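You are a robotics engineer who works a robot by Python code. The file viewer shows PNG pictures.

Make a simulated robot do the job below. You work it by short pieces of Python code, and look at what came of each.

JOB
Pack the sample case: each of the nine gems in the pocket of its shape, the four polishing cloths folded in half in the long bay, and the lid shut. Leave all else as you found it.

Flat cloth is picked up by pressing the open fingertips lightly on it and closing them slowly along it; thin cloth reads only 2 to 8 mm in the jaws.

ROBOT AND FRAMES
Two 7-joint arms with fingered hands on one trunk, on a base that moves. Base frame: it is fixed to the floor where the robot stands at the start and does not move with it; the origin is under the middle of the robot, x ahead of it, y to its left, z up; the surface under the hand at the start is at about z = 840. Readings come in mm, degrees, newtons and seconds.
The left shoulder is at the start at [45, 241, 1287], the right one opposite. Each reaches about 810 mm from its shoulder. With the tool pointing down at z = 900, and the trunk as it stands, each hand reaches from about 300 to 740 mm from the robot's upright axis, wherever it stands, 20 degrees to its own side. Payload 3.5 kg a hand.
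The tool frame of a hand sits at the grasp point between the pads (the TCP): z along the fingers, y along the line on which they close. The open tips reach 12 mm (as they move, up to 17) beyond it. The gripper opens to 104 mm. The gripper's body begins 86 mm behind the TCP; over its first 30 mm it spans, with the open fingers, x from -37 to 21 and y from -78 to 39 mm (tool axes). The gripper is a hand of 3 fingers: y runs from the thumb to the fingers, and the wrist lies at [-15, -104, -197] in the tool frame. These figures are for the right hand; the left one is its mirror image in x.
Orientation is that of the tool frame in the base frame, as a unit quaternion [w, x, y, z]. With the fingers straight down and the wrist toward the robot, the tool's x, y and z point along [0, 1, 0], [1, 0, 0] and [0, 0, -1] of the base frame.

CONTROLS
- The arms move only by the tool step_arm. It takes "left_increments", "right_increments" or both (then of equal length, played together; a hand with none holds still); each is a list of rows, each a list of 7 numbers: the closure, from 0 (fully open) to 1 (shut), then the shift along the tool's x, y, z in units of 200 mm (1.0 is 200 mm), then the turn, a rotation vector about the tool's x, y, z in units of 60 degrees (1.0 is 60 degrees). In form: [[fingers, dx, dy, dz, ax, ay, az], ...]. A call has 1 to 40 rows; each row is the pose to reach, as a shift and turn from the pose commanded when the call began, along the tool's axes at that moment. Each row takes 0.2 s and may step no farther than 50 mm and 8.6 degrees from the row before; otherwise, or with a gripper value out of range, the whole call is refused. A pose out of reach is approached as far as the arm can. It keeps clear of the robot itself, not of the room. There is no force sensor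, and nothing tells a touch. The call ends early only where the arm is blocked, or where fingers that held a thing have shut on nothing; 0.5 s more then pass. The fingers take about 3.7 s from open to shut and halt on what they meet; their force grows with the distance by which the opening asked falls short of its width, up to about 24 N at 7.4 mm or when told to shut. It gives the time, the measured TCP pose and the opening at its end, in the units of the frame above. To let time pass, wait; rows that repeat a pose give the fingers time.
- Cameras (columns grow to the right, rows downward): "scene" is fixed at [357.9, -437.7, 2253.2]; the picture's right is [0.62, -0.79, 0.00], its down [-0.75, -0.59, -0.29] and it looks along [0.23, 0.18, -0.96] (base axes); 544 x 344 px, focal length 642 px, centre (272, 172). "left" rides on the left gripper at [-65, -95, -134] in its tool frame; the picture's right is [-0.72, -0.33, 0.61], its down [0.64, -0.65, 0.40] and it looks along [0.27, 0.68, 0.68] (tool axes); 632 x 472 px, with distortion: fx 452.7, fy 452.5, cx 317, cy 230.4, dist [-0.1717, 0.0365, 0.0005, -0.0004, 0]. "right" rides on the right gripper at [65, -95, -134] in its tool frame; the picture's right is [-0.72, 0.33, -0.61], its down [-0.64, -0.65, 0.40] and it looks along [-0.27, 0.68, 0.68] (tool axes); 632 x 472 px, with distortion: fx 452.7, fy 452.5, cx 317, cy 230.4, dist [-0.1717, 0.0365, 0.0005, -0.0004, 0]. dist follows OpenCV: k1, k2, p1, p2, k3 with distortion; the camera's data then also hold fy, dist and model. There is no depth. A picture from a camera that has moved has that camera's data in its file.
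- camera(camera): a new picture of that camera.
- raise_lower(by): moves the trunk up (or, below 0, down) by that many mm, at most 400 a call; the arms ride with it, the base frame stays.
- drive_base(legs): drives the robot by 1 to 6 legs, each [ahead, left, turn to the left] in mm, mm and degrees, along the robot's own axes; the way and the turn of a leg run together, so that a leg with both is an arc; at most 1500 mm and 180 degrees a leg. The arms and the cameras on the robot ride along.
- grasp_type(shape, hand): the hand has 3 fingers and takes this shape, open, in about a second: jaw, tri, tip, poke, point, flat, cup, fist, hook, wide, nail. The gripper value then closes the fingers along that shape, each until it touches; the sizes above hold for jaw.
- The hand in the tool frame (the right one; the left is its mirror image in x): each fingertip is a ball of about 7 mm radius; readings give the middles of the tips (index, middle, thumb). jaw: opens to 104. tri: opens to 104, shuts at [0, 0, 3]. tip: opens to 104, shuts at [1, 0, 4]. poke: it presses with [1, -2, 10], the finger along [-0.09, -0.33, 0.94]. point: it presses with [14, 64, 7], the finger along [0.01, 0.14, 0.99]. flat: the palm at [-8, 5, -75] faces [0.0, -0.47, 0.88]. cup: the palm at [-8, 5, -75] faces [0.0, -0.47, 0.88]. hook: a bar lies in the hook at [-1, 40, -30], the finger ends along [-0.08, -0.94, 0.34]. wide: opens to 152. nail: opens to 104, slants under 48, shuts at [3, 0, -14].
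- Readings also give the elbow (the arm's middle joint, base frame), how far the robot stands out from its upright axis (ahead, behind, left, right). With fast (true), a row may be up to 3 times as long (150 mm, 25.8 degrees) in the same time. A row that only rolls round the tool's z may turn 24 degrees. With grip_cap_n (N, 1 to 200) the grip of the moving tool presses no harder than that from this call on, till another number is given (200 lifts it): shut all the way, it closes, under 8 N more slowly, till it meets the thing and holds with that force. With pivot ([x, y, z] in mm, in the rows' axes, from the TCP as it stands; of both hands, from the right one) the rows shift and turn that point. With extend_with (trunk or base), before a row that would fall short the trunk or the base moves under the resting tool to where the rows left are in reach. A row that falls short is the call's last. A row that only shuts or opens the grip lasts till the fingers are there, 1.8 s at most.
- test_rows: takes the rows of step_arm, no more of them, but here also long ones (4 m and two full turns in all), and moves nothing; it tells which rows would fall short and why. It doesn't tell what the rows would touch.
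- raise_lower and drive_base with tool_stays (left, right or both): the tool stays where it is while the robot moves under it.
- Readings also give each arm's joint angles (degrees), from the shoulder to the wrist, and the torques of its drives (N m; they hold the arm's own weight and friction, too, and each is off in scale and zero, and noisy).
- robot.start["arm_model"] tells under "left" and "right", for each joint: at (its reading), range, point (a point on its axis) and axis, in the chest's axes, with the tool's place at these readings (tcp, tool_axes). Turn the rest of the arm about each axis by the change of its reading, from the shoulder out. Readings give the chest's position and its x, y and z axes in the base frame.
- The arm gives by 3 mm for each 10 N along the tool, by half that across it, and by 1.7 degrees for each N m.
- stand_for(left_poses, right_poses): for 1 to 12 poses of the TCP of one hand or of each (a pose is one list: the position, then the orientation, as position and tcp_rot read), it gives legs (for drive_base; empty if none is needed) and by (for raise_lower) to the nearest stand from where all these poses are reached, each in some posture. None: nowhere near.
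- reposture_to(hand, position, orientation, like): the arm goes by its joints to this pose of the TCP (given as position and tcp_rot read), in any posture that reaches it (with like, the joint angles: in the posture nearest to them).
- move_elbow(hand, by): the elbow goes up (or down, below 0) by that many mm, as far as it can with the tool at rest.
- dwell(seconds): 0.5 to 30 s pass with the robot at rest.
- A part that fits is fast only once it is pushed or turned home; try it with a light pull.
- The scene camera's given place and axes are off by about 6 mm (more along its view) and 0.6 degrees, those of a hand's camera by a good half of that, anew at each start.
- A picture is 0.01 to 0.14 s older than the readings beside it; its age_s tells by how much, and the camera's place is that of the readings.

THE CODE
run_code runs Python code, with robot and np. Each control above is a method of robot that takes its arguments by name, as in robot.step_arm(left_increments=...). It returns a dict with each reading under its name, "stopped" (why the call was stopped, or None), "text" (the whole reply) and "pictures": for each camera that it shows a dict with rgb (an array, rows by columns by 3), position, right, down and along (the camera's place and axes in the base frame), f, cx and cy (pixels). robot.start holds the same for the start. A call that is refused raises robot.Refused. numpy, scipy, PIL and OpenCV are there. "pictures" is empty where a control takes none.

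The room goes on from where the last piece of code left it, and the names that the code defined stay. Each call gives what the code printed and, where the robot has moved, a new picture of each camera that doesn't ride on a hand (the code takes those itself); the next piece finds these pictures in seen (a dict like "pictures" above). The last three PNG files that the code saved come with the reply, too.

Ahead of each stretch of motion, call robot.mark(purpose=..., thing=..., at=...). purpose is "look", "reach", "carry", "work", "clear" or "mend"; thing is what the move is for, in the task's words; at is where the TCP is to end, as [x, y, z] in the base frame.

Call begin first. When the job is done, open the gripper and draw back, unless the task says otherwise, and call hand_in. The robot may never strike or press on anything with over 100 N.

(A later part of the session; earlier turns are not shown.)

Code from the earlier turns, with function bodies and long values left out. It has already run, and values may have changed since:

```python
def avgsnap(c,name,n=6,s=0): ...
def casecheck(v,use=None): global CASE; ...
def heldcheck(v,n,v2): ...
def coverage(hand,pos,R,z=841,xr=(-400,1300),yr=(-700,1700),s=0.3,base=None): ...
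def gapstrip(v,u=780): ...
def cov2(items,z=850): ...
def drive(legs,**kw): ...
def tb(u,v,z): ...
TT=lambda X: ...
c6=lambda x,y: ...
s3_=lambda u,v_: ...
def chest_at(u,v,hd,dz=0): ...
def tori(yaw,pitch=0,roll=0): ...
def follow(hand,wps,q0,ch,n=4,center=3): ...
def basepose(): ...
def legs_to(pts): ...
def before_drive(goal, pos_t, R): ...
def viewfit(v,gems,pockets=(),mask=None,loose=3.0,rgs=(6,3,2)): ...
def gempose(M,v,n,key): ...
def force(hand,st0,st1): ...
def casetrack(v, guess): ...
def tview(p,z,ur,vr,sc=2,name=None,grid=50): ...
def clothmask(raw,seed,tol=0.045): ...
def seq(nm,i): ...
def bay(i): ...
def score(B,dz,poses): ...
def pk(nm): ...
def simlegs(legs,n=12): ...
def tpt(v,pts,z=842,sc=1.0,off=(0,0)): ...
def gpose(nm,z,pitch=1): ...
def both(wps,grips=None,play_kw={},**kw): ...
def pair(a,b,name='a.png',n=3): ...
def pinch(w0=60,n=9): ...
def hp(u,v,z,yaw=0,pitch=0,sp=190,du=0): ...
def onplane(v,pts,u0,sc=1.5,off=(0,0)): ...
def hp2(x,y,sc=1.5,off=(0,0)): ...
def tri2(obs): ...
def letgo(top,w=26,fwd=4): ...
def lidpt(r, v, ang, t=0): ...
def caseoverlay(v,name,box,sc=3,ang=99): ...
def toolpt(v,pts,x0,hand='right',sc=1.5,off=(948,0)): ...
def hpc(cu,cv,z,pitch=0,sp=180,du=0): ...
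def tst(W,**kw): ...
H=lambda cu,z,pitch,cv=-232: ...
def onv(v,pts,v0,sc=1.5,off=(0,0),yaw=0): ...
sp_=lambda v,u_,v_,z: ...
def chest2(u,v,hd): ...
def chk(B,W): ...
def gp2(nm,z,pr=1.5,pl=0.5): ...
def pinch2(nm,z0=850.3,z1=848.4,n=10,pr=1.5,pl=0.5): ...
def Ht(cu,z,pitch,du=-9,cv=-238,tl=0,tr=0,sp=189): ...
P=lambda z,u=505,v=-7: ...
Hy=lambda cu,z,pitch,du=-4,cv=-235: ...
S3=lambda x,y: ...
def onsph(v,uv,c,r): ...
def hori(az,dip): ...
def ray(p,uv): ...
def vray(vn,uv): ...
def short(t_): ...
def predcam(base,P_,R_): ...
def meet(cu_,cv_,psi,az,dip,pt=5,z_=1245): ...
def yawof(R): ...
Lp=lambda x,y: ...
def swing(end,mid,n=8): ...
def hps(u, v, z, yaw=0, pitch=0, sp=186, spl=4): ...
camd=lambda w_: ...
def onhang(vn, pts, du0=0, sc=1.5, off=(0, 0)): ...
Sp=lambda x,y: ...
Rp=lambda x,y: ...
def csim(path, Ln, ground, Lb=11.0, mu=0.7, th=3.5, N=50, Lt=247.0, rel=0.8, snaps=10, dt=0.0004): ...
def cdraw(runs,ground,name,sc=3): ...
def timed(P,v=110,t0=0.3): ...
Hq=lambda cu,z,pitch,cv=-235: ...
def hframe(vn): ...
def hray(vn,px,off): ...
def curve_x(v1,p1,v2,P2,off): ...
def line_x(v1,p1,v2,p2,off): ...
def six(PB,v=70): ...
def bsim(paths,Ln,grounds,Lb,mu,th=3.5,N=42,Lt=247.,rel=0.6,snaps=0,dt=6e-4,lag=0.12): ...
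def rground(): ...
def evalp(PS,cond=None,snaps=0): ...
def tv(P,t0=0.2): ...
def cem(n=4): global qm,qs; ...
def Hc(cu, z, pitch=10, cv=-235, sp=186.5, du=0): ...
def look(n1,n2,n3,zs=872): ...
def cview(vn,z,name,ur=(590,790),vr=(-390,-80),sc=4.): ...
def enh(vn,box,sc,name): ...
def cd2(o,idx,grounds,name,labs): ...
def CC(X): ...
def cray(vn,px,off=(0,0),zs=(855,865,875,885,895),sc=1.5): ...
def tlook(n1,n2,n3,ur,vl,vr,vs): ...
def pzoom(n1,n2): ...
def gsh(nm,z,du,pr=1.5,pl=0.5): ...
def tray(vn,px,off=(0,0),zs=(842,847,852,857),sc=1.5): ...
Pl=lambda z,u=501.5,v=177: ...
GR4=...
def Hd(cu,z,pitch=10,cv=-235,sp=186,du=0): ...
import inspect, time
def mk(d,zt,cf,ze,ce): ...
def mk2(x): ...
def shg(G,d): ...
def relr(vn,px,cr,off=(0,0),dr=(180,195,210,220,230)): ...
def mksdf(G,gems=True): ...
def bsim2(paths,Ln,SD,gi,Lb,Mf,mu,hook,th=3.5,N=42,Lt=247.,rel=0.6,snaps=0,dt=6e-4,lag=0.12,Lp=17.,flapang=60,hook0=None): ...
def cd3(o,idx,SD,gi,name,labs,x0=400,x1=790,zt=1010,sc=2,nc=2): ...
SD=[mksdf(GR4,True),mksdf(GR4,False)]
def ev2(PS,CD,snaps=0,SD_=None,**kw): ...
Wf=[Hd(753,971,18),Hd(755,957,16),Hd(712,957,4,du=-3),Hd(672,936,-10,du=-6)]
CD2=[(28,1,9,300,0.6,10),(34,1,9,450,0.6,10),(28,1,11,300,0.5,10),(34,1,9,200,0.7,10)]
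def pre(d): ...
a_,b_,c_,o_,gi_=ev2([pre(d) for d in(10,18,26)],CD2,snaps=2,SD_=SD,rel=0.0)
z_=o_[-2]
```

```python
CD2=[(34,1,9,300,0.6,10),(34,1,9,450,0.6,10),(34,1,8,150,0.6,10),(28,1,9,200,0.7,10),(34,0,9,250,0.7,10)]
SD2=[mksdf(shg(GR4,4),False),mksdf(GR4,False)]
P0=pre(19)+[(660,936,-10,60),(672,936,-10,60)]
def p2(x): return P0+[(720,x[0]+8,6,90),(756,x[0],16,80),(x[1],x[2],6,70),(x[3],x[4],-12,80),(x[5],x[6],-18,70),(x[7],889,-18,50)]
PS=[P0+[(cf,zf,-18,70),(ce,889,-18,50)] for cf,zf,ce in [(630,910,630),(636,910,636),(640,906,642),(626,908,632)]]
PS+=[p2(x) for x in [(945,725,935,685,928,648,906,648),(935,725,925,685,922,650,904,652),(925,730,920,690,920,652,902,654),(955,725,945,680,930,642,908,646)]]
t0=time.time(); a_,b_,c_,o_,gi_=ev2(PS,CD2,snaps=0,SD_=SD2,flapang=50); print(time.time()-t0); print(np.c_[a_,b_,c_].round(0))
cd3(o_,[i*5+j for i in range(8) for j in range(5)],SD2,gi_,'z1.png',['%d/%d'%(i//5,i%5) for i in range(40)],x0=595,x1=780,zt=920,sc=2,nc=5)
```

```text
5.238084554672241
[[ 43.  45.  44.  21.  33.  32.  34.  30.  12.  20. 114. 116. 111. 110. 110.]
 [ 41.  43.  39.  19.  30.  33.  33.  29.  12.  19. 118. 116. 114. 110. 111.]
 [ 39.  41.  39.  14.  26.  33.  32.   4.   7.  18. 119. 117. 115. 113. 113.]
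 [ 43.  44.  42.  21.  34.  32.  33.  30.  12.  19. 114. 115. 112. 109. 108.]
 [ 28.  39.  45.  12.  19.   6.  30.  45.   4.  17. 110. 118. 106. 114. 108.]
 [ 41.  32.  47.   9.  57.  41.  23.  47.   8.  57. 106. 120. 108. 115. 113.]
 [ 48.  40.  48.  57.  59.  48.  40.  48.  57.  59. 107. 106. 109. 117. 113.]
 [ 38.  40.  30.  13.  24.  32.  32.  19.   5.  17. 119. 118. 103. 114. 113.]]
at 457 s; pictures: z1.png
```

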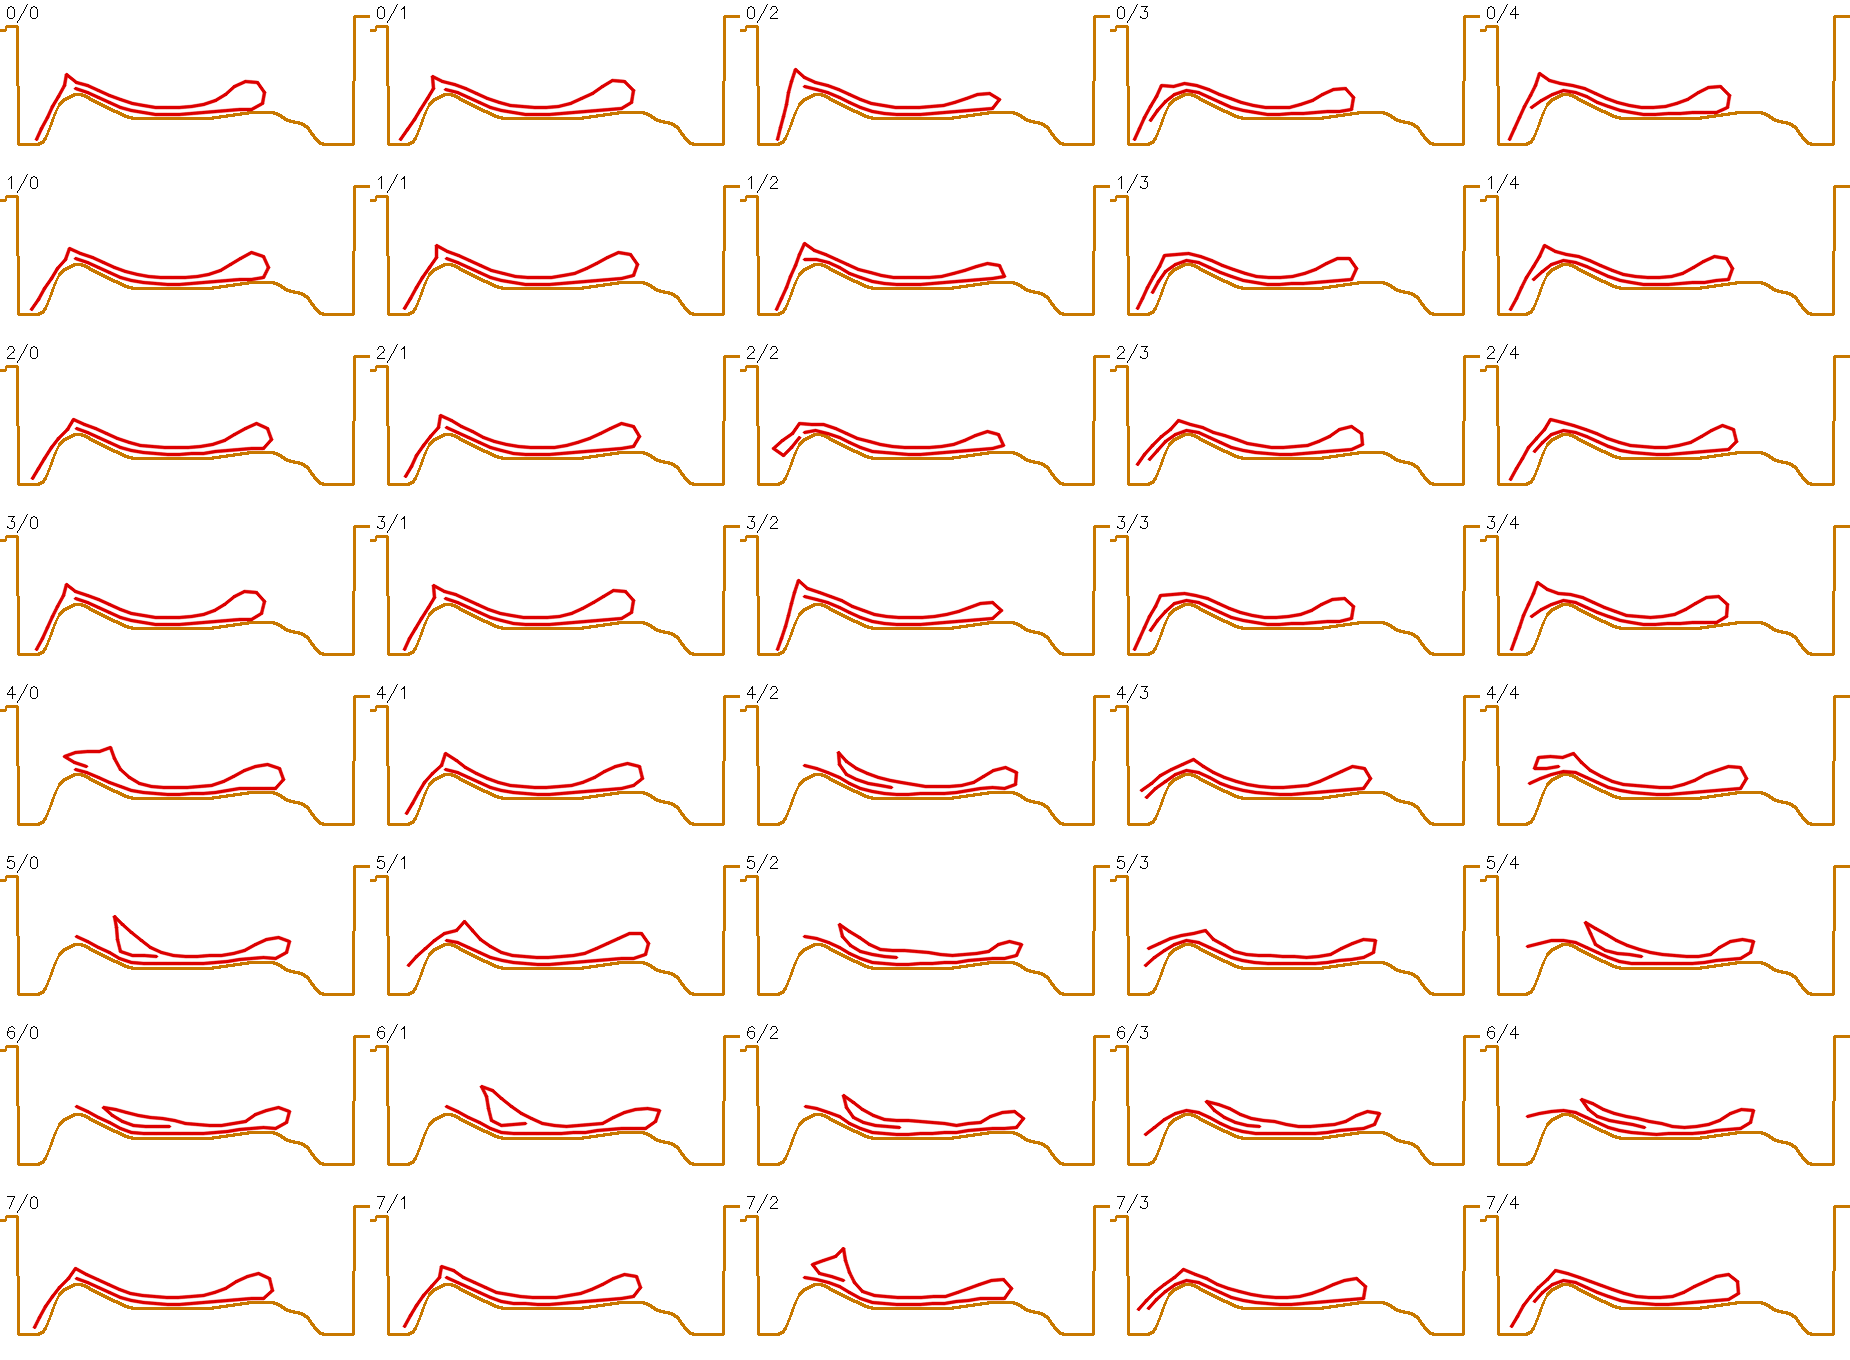

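```python
Wg=[Hd(654,924,-16,du=-8),Hd(642,908,-19,du=-9)]
robot.mark(purpose='work',thing='yellow polishing cloth (fold in the bay)',at=[float(x) for x in Wg[-1]['right'][0]])
r=both(Wg,play_kw=dict(quiet=True),v=12,v0=8,v1=6,acc=4,blend=10)
pair('r133','l91',n=3); avgsnap('scene','s91',6); cview('s91',876,'z1.png')
```

```text
at 458 s; pictures: scene, a.png, z1.png
```

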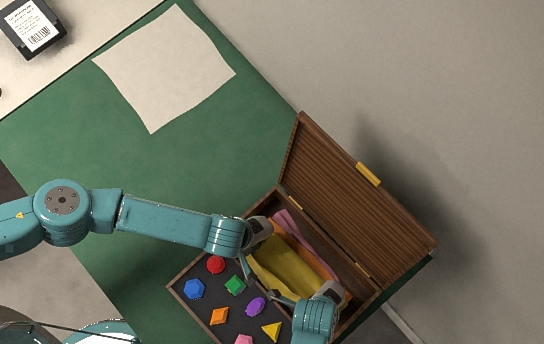

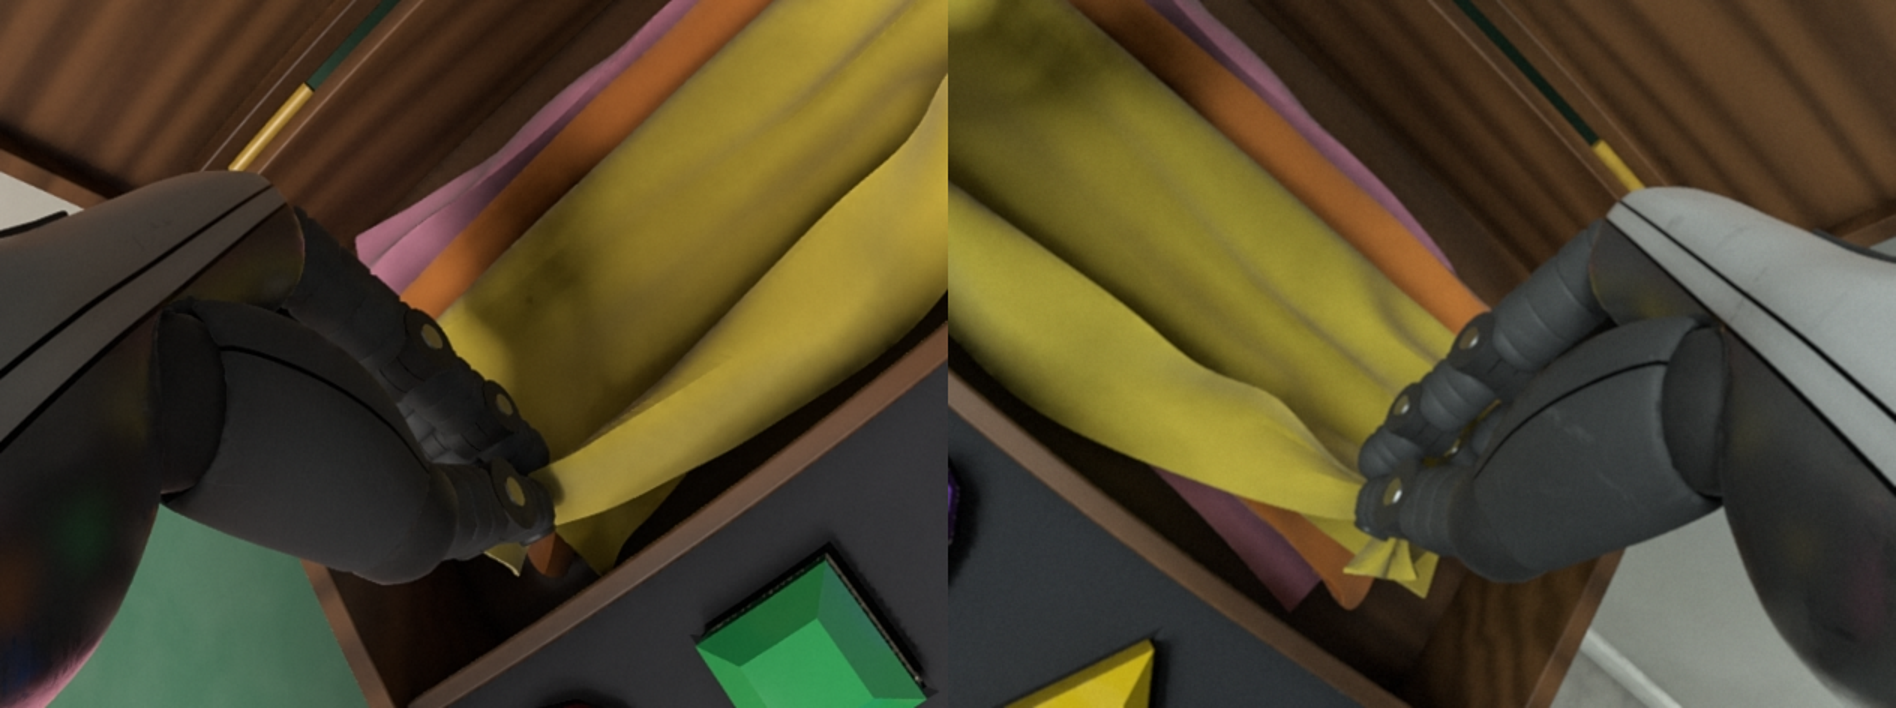

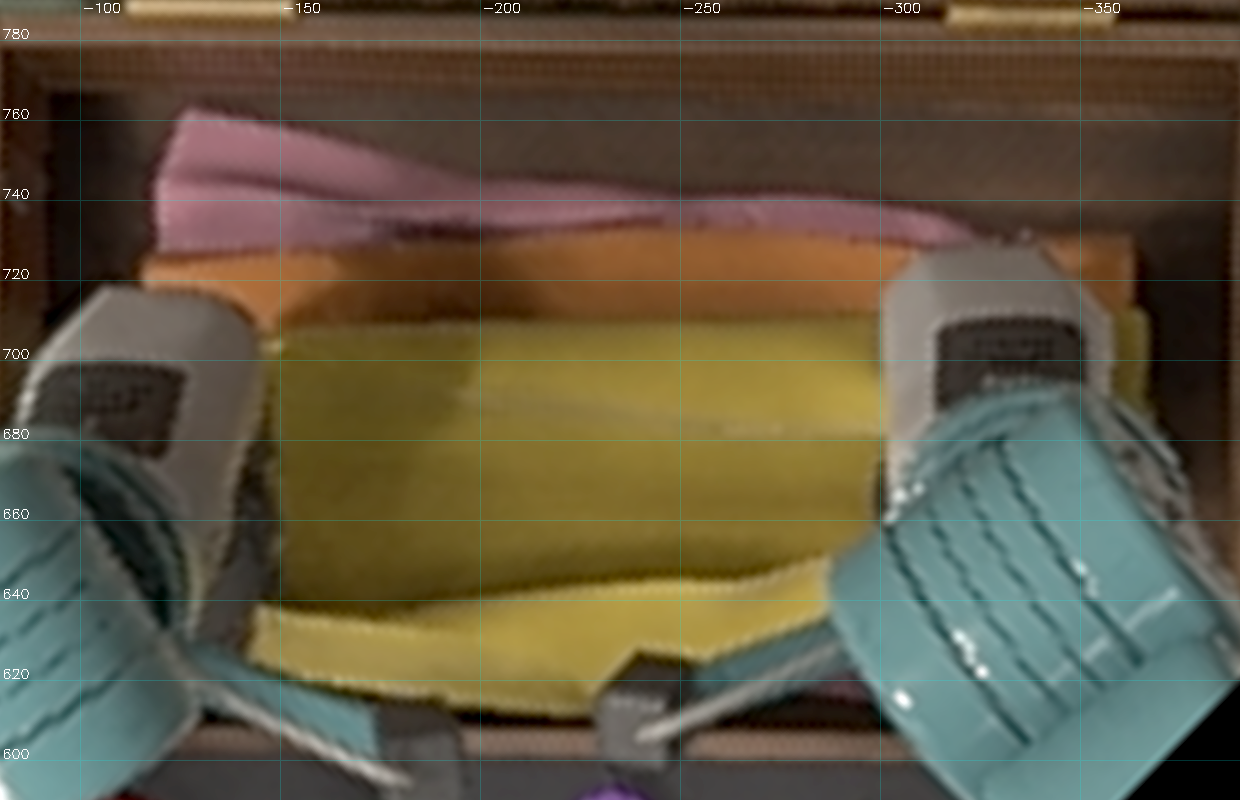

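```python
for px in [(603,572),(622,545),(680,480)]: print('L low',px,cray('l91',px))
for px in [(1425,597),(1345,552),(1245,500)]: print('R low',px,cray('r133',px,off=(948,0)))
zs=(875,885,895,905)
for px in [(520,572),(600,508),(760,435),(940,297)]: print('L flap',px,cray('l91',px,zs=zs))
for px in [(1346,570),(1417,580),(1300,512),(1120,452),(955,345)]: print('R flap',px,cray('r133',px,off=(948,0),zs=zs))
for px in [(440,316),(600,165),(765,5)]: print('L fold',px,cray('l91',px))
for px in [(1455,338),(1250,165),(1080,10)]: print('R fold',px,cray('r133',px,off=(948,0)))
enh('l91',(280,200,632,420),5,'z1.png'); enh('r133',(0,200,350,420),5,'z2.png')
```

```text
L low (603, 572) [[610, -134, 855], [609, -137, 865], [608, -141, 875], [608, -144, 885], [607, -148, 895]]
L low (622, 545) [[613, -144, 855], [612, -147, 865], [611, -150, 875], [610, -153, 885], [610, -156, 895]]
L low (680, 480) [[619, -171, 855], [618, -173, 865], [616, -174, 875], [615, -176, 885], [614, -178, 895]]
R low (1425, 597) [[637, -375, 855], [635, -370, 865], [633, -364, 875], [632, -359, 885], [630, -353, 895]]
R low (1345, 552) [[633, -342, 855], [632, -338, 865], [630, -334, 875], [629, -330, 885], [627, -326, 895]]
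R low (1245, 500) [[628, -305, 855], [627, -303, 865], [625, -301, 875], [624, -298, 885], [623, -296, 895]]
L flap (520, 572) [[622, -119, 875], [621, -123, 885], [619, -128, 895], [618, -133, 905]]
L flap (600, 508) [[624, -151, 875], [622, -154, 885], [620, -157, 895], [619, -160, 905]]
L flap (760, 435) [[613, -199, 875], [612, -199, 885], [611, -200, 895], [610, -200, 905]]
L flap (940, 297) [[611, -257, 875], [610, -255, 885], [609, -252, 895], [609, -250, 905]]
R flap (1346, 570) [[626, -337, 875], [625, -333, 885], [624, -329, 895], [623, -325, 905]]
R flap (1417, 580) [[636, -359, 875], [634, -354, 885], [633, -348, 895], [631, -343, 905]]
R flap (1300, 512) [[632, -316, 875], [630, -313, 885], [629, -310, 895], [627, -307, 905]]
R flap (1120, 452) [[616, -266, 875], [615, -266, 885], [614, -265, 895], [614, -265, 905]]
R flap (955, 345) [[611, -217, 875], [611, -219, 885], [610, -221, 895], [610, -223, 905]]
L fold (440, 316) [[719, -136, 855], [713, -139, 865], [707, -143, 875], [701, -146, 885], [695, -149, 895]]
L fold (600, 165) [[720, -216, 855], [714, -215, 865], [708, -215, 875], [702, -215, 885], [696, -214, 895]]
L fold (765, 5) [[723, -295, 855], [717, -291, 865], [711, -287, 875], [705, -283, 885], [698, -278, 895]]
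R fold (1455, 338) [[719, -333, 855], [713, -329, 865], [708, -326, 875], [702, -323, 885], [697, -319, 895]]
R fold (1250, 165) [[715, -238, 855], [710, -239, 865], [705, -240, 875], [699, -241, 885], [694, -242, 895]]
R fold (1080, 10) [[717, -161, 855], [711, -166, 865], [706, -171, 875], [700, -176, 885], [695, -180, 895]]
at 458 s; pictures: z1.png, z2.png
```

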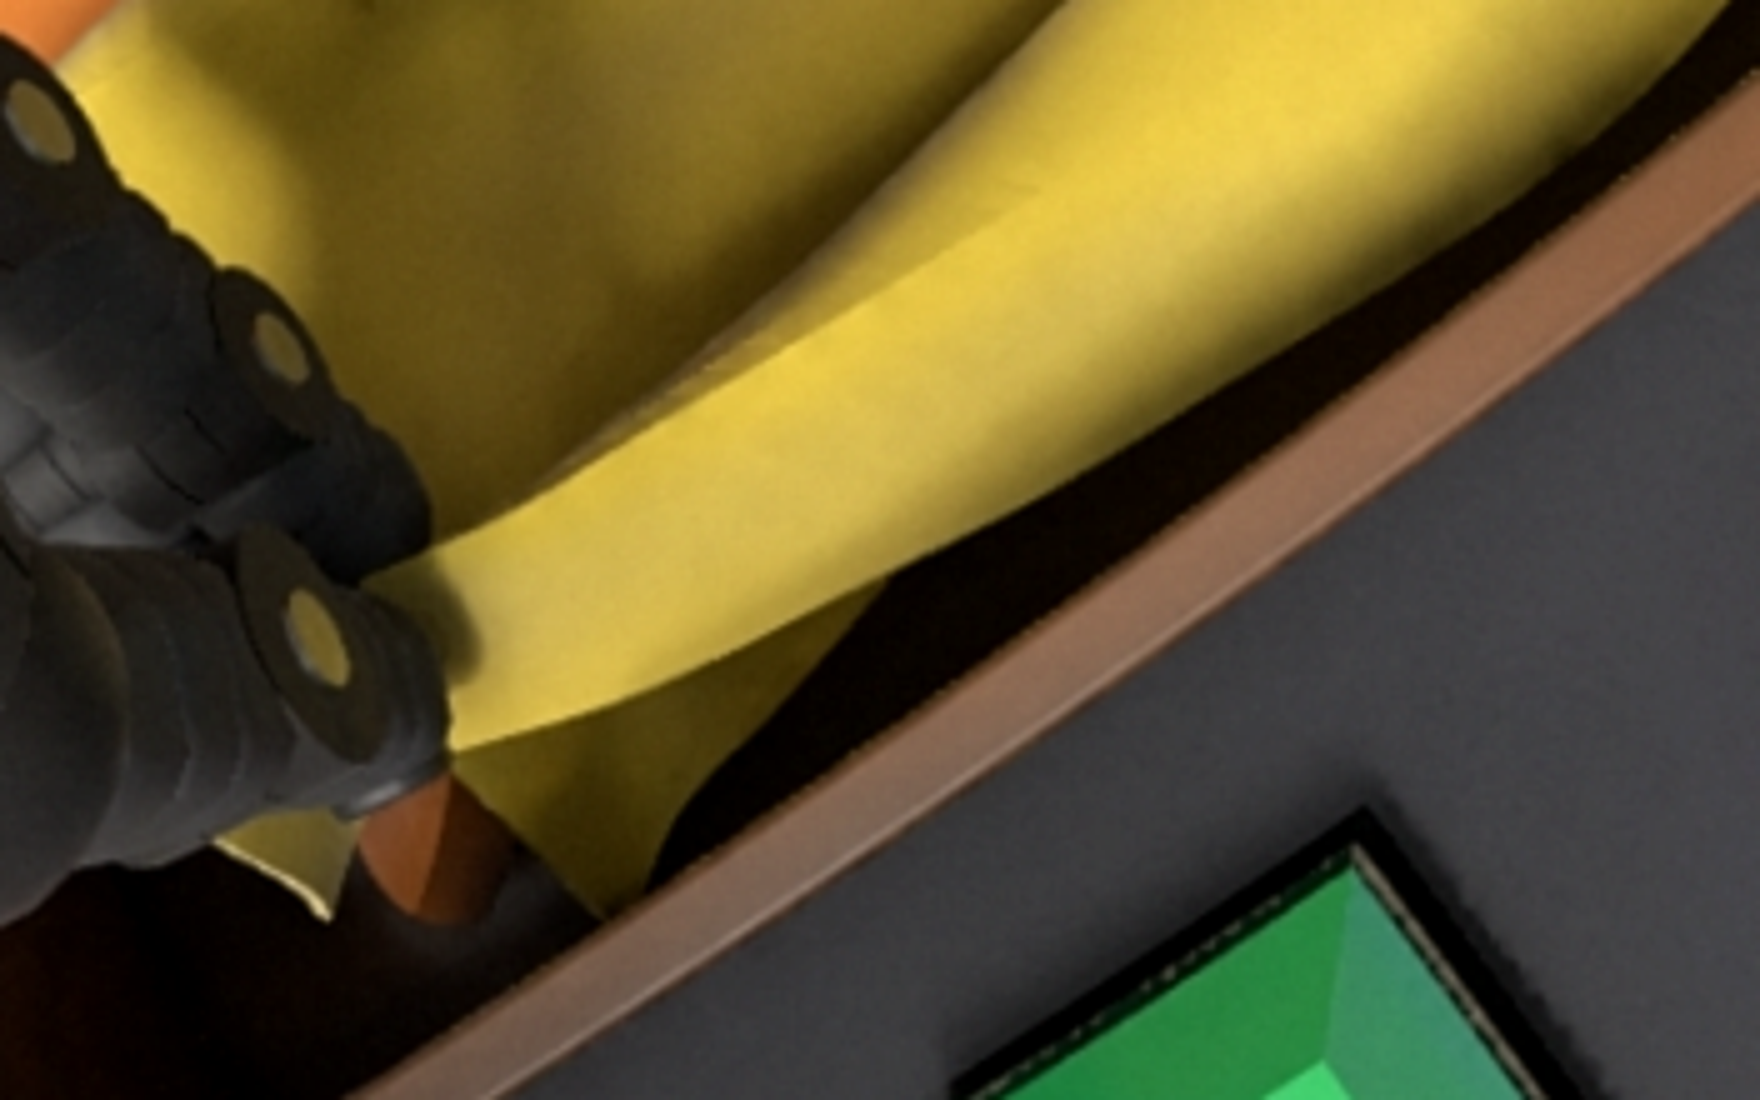

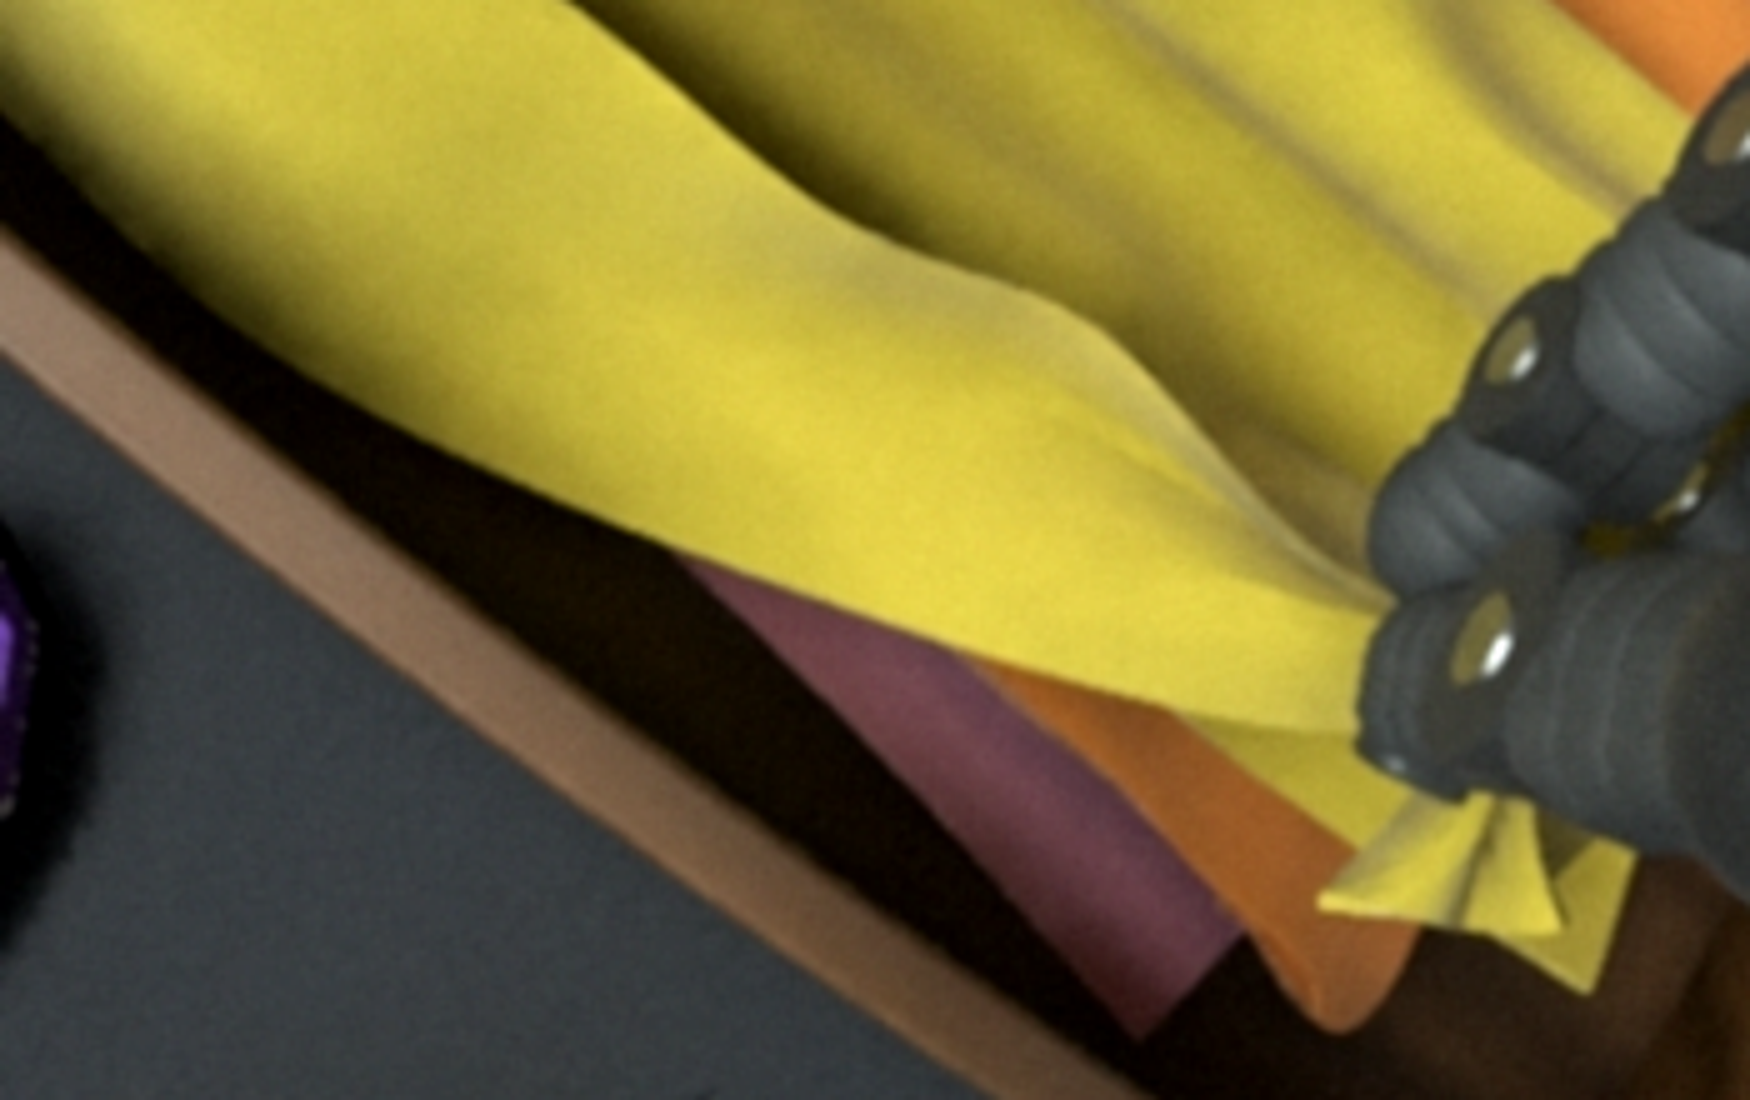

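```python
def Hz(cu,z,pitch=10,du=0,dz=0,cv=-235):
    sp=np.sqrt(186**2-du**2-0*dz**2); w=Hd(cu,z,pitch,cv,sp,du)
    return {'right':(w['right'][0]-[0,0,dz/2],w['right'][1]),'left':(w['left'][0]+[0,0,dz/2],w['left'][1])}
Wh=[Hz(664,960,-6,-4,2),Hz(660,1035,4,0,6),Hz(636,1090,8,2,10),Hz(611,1098,8,4,10)]
print(tst(Wh)[1][:40])
robot.mark(purpose='mend',thing='yellow polishing cloth (fold off centre)',at=[float(x) for x in Wh[-1]['right'][0]])
r=both(Wh,play_kw=dict(quiet=True),v=22,v0=10,v1=5,acc=5,blend=20)
pair('r134','l92',n=3); avgsnap('scene','s92',6); cview('s92',880,'z1.png')
```

```text
every row is in reach
left fingertips at
at 462 s; pictures: scene, a.png, z1.png
```

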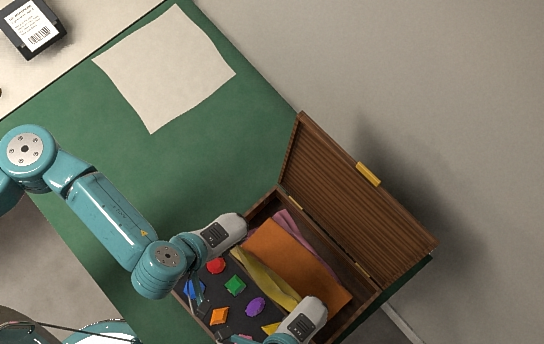

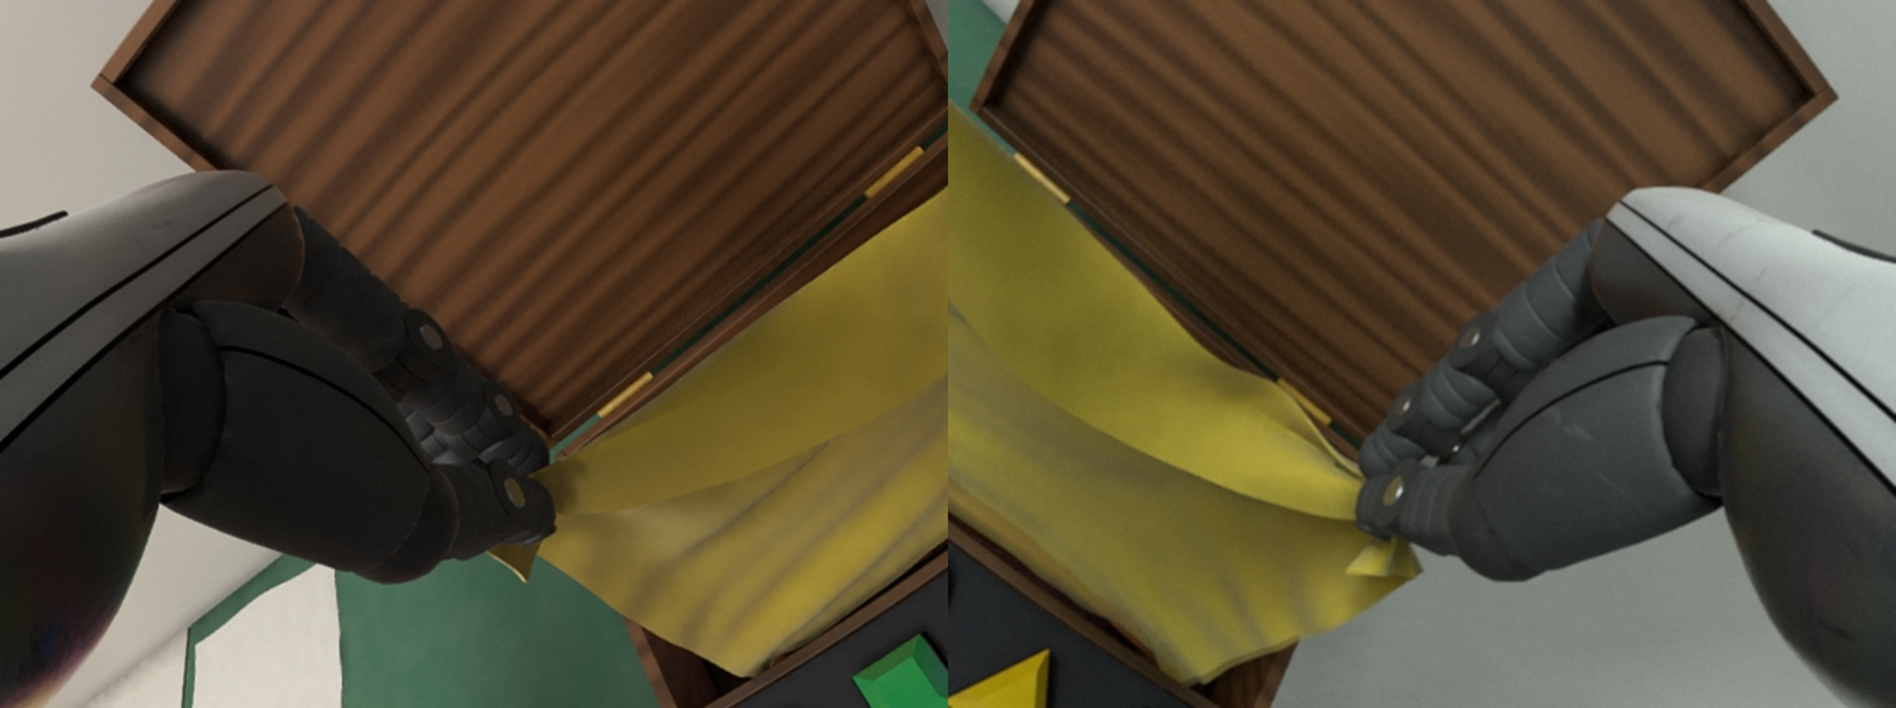

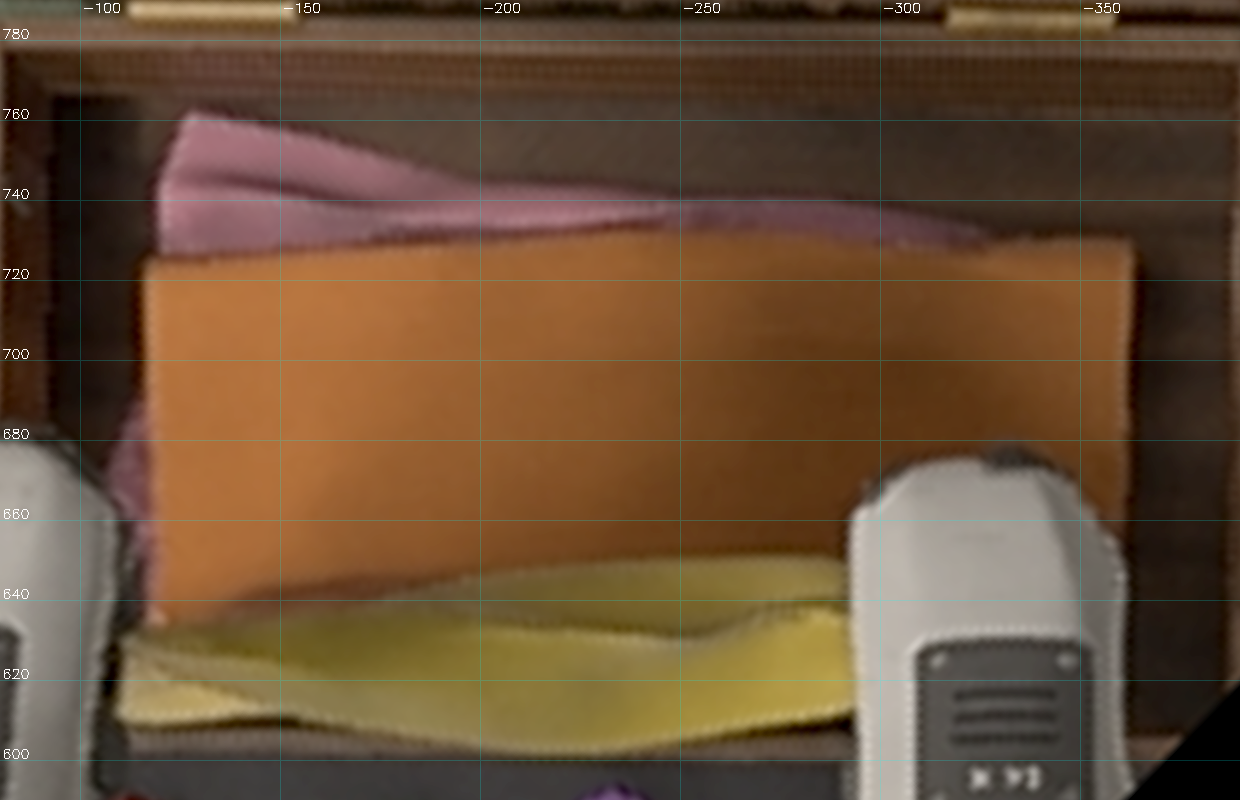

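```python
Wi=[Hz(609,1066,8,4,10),Hz(638,1063,10,4,10),Hz(685,1012,13,2,10),Hz(742,955,17,0,8)]
print(tst(Wi)[1][:40])
robot.mark(purpose='work',thing='yellow polishing cloth (fold in the bay)',at=[float(x) for x in Wi[-1]['right'][0]])
r=both(Wi,play_kw=dict(quiet=True),v=16,v0=8,v1=6,acc=3,blend=8)
pair('r135','l93',n=3); avgsnap('scene','s93',6); cview('s93',865,'z1.png')
```

```text
every row is in reach
left fingertips at
at 465 s; pictures: scene, a.png, z1.png
```

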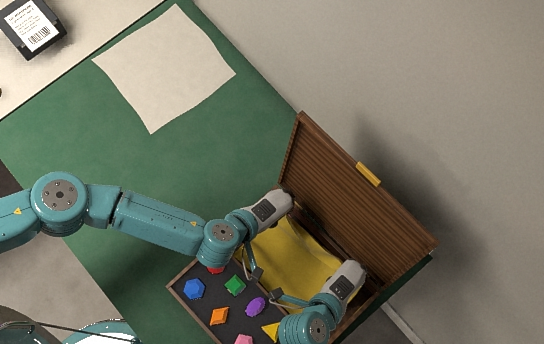

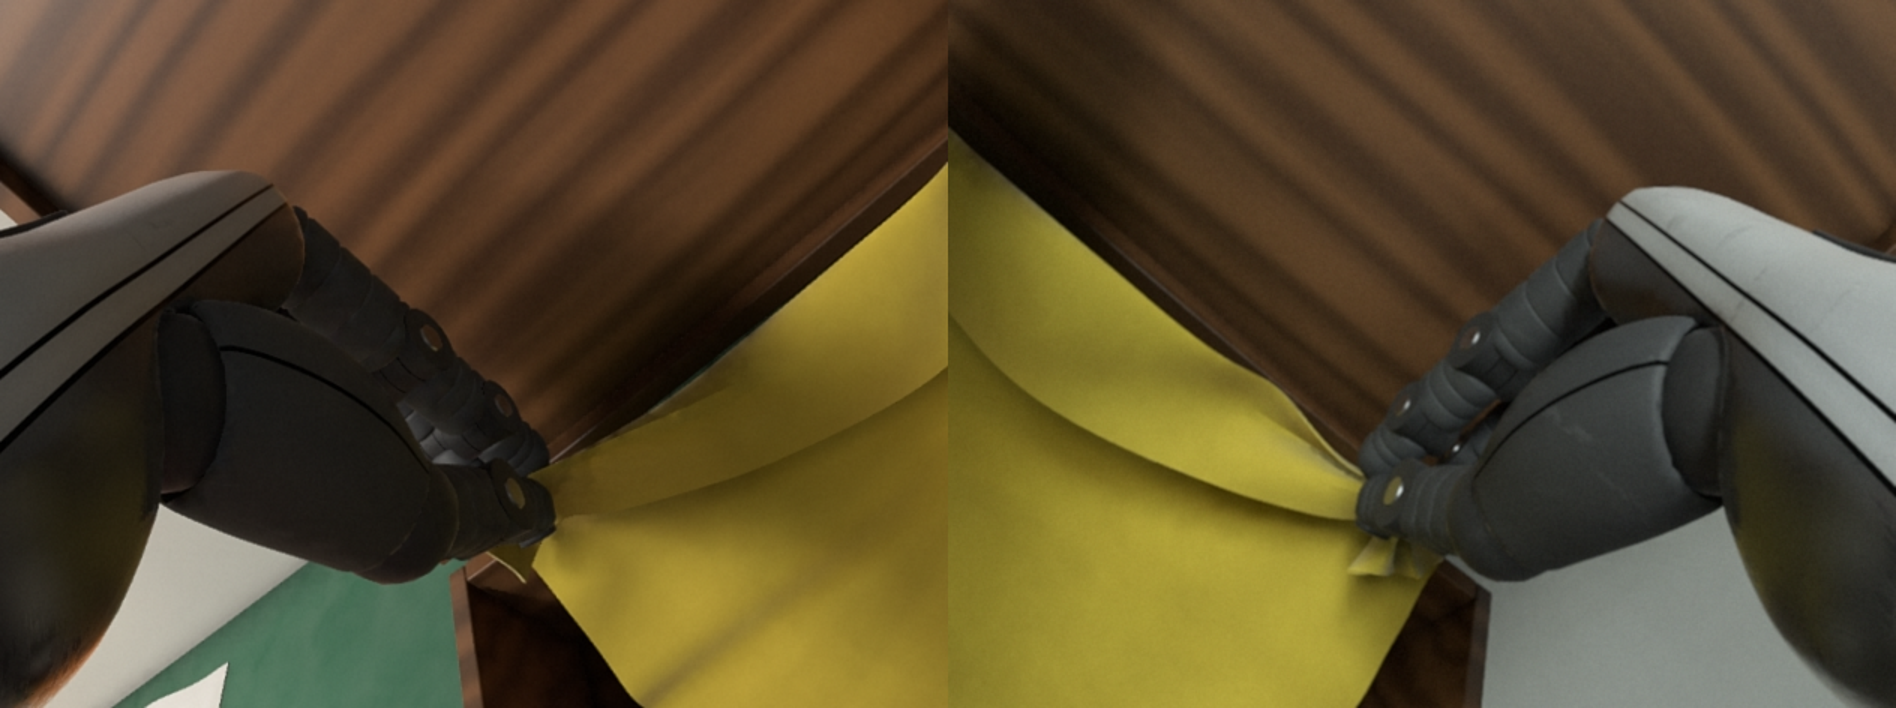

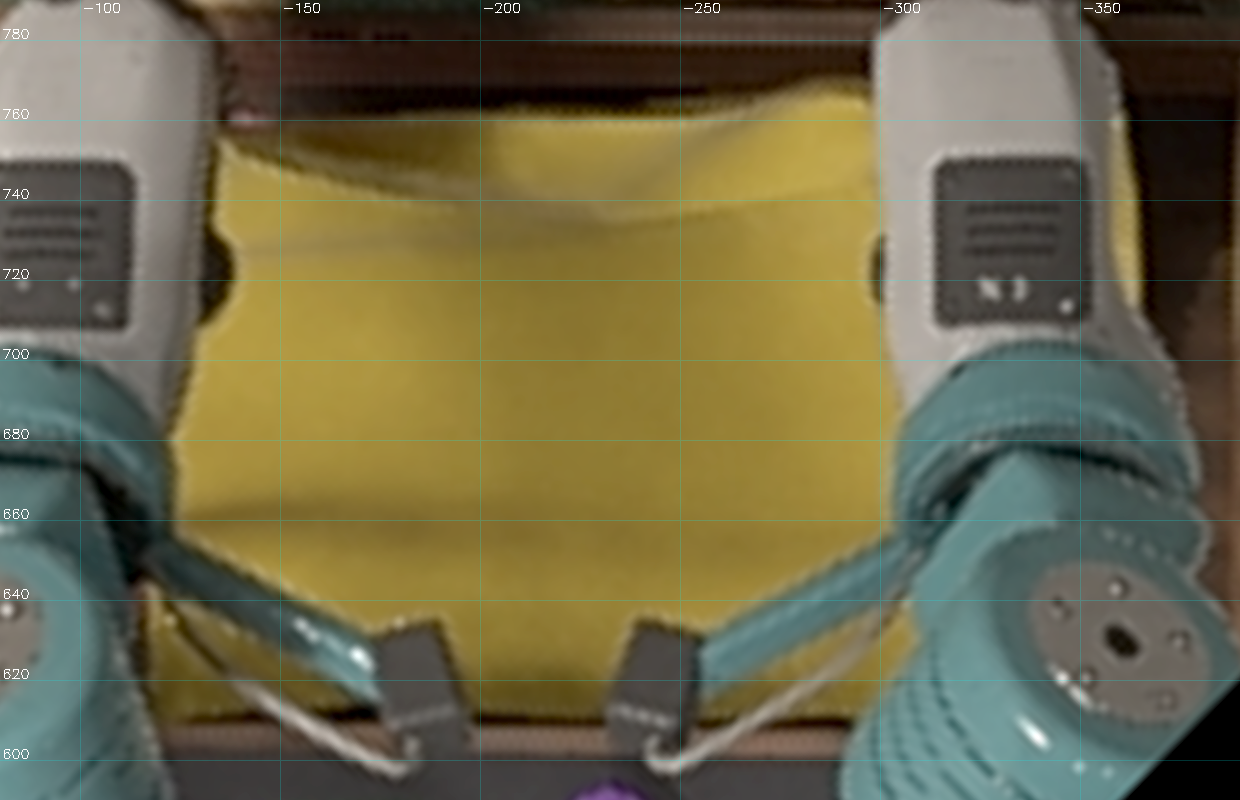

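```python
Wj=[Hz(744,944,15,0,6),Hz(708,943,2,-5,4),Hz(676,925,-14,-10,2)]
print(tst(Wj+[Hz(652,902,-22,-12),Hz(637,886,-22,-12)])[1][:300])
robot.mark(purpose='work',thing='yellow polishing cloth (fold in the bay)',at=[float(x) for x in Wj[-1]['right'][0]])
r=both(Wj,play_kw=dict(quiet=True),v=16,v0=8,v1=6,acc=4,blend=8)
pair('r136','l94',n=3); avgsnap('scene','s94',6); cview('s94',872,'z1.png')
```

```text
every row is in reach
left fingertips at the last pose, as now bent (base frame): [[507.0, -254.0, 881.0], [509.0, -239.0, 881.0], [497.0, -246.0, 885.0]]
right fingertips at the last pose, as now bent (base frame): [[495.0, -424.0, 880.0], [487.0, -441.0, 883.0], [484.0, -429.0, 885.0]]
at 468 s; pictures: scene, a.png, z1.png
```

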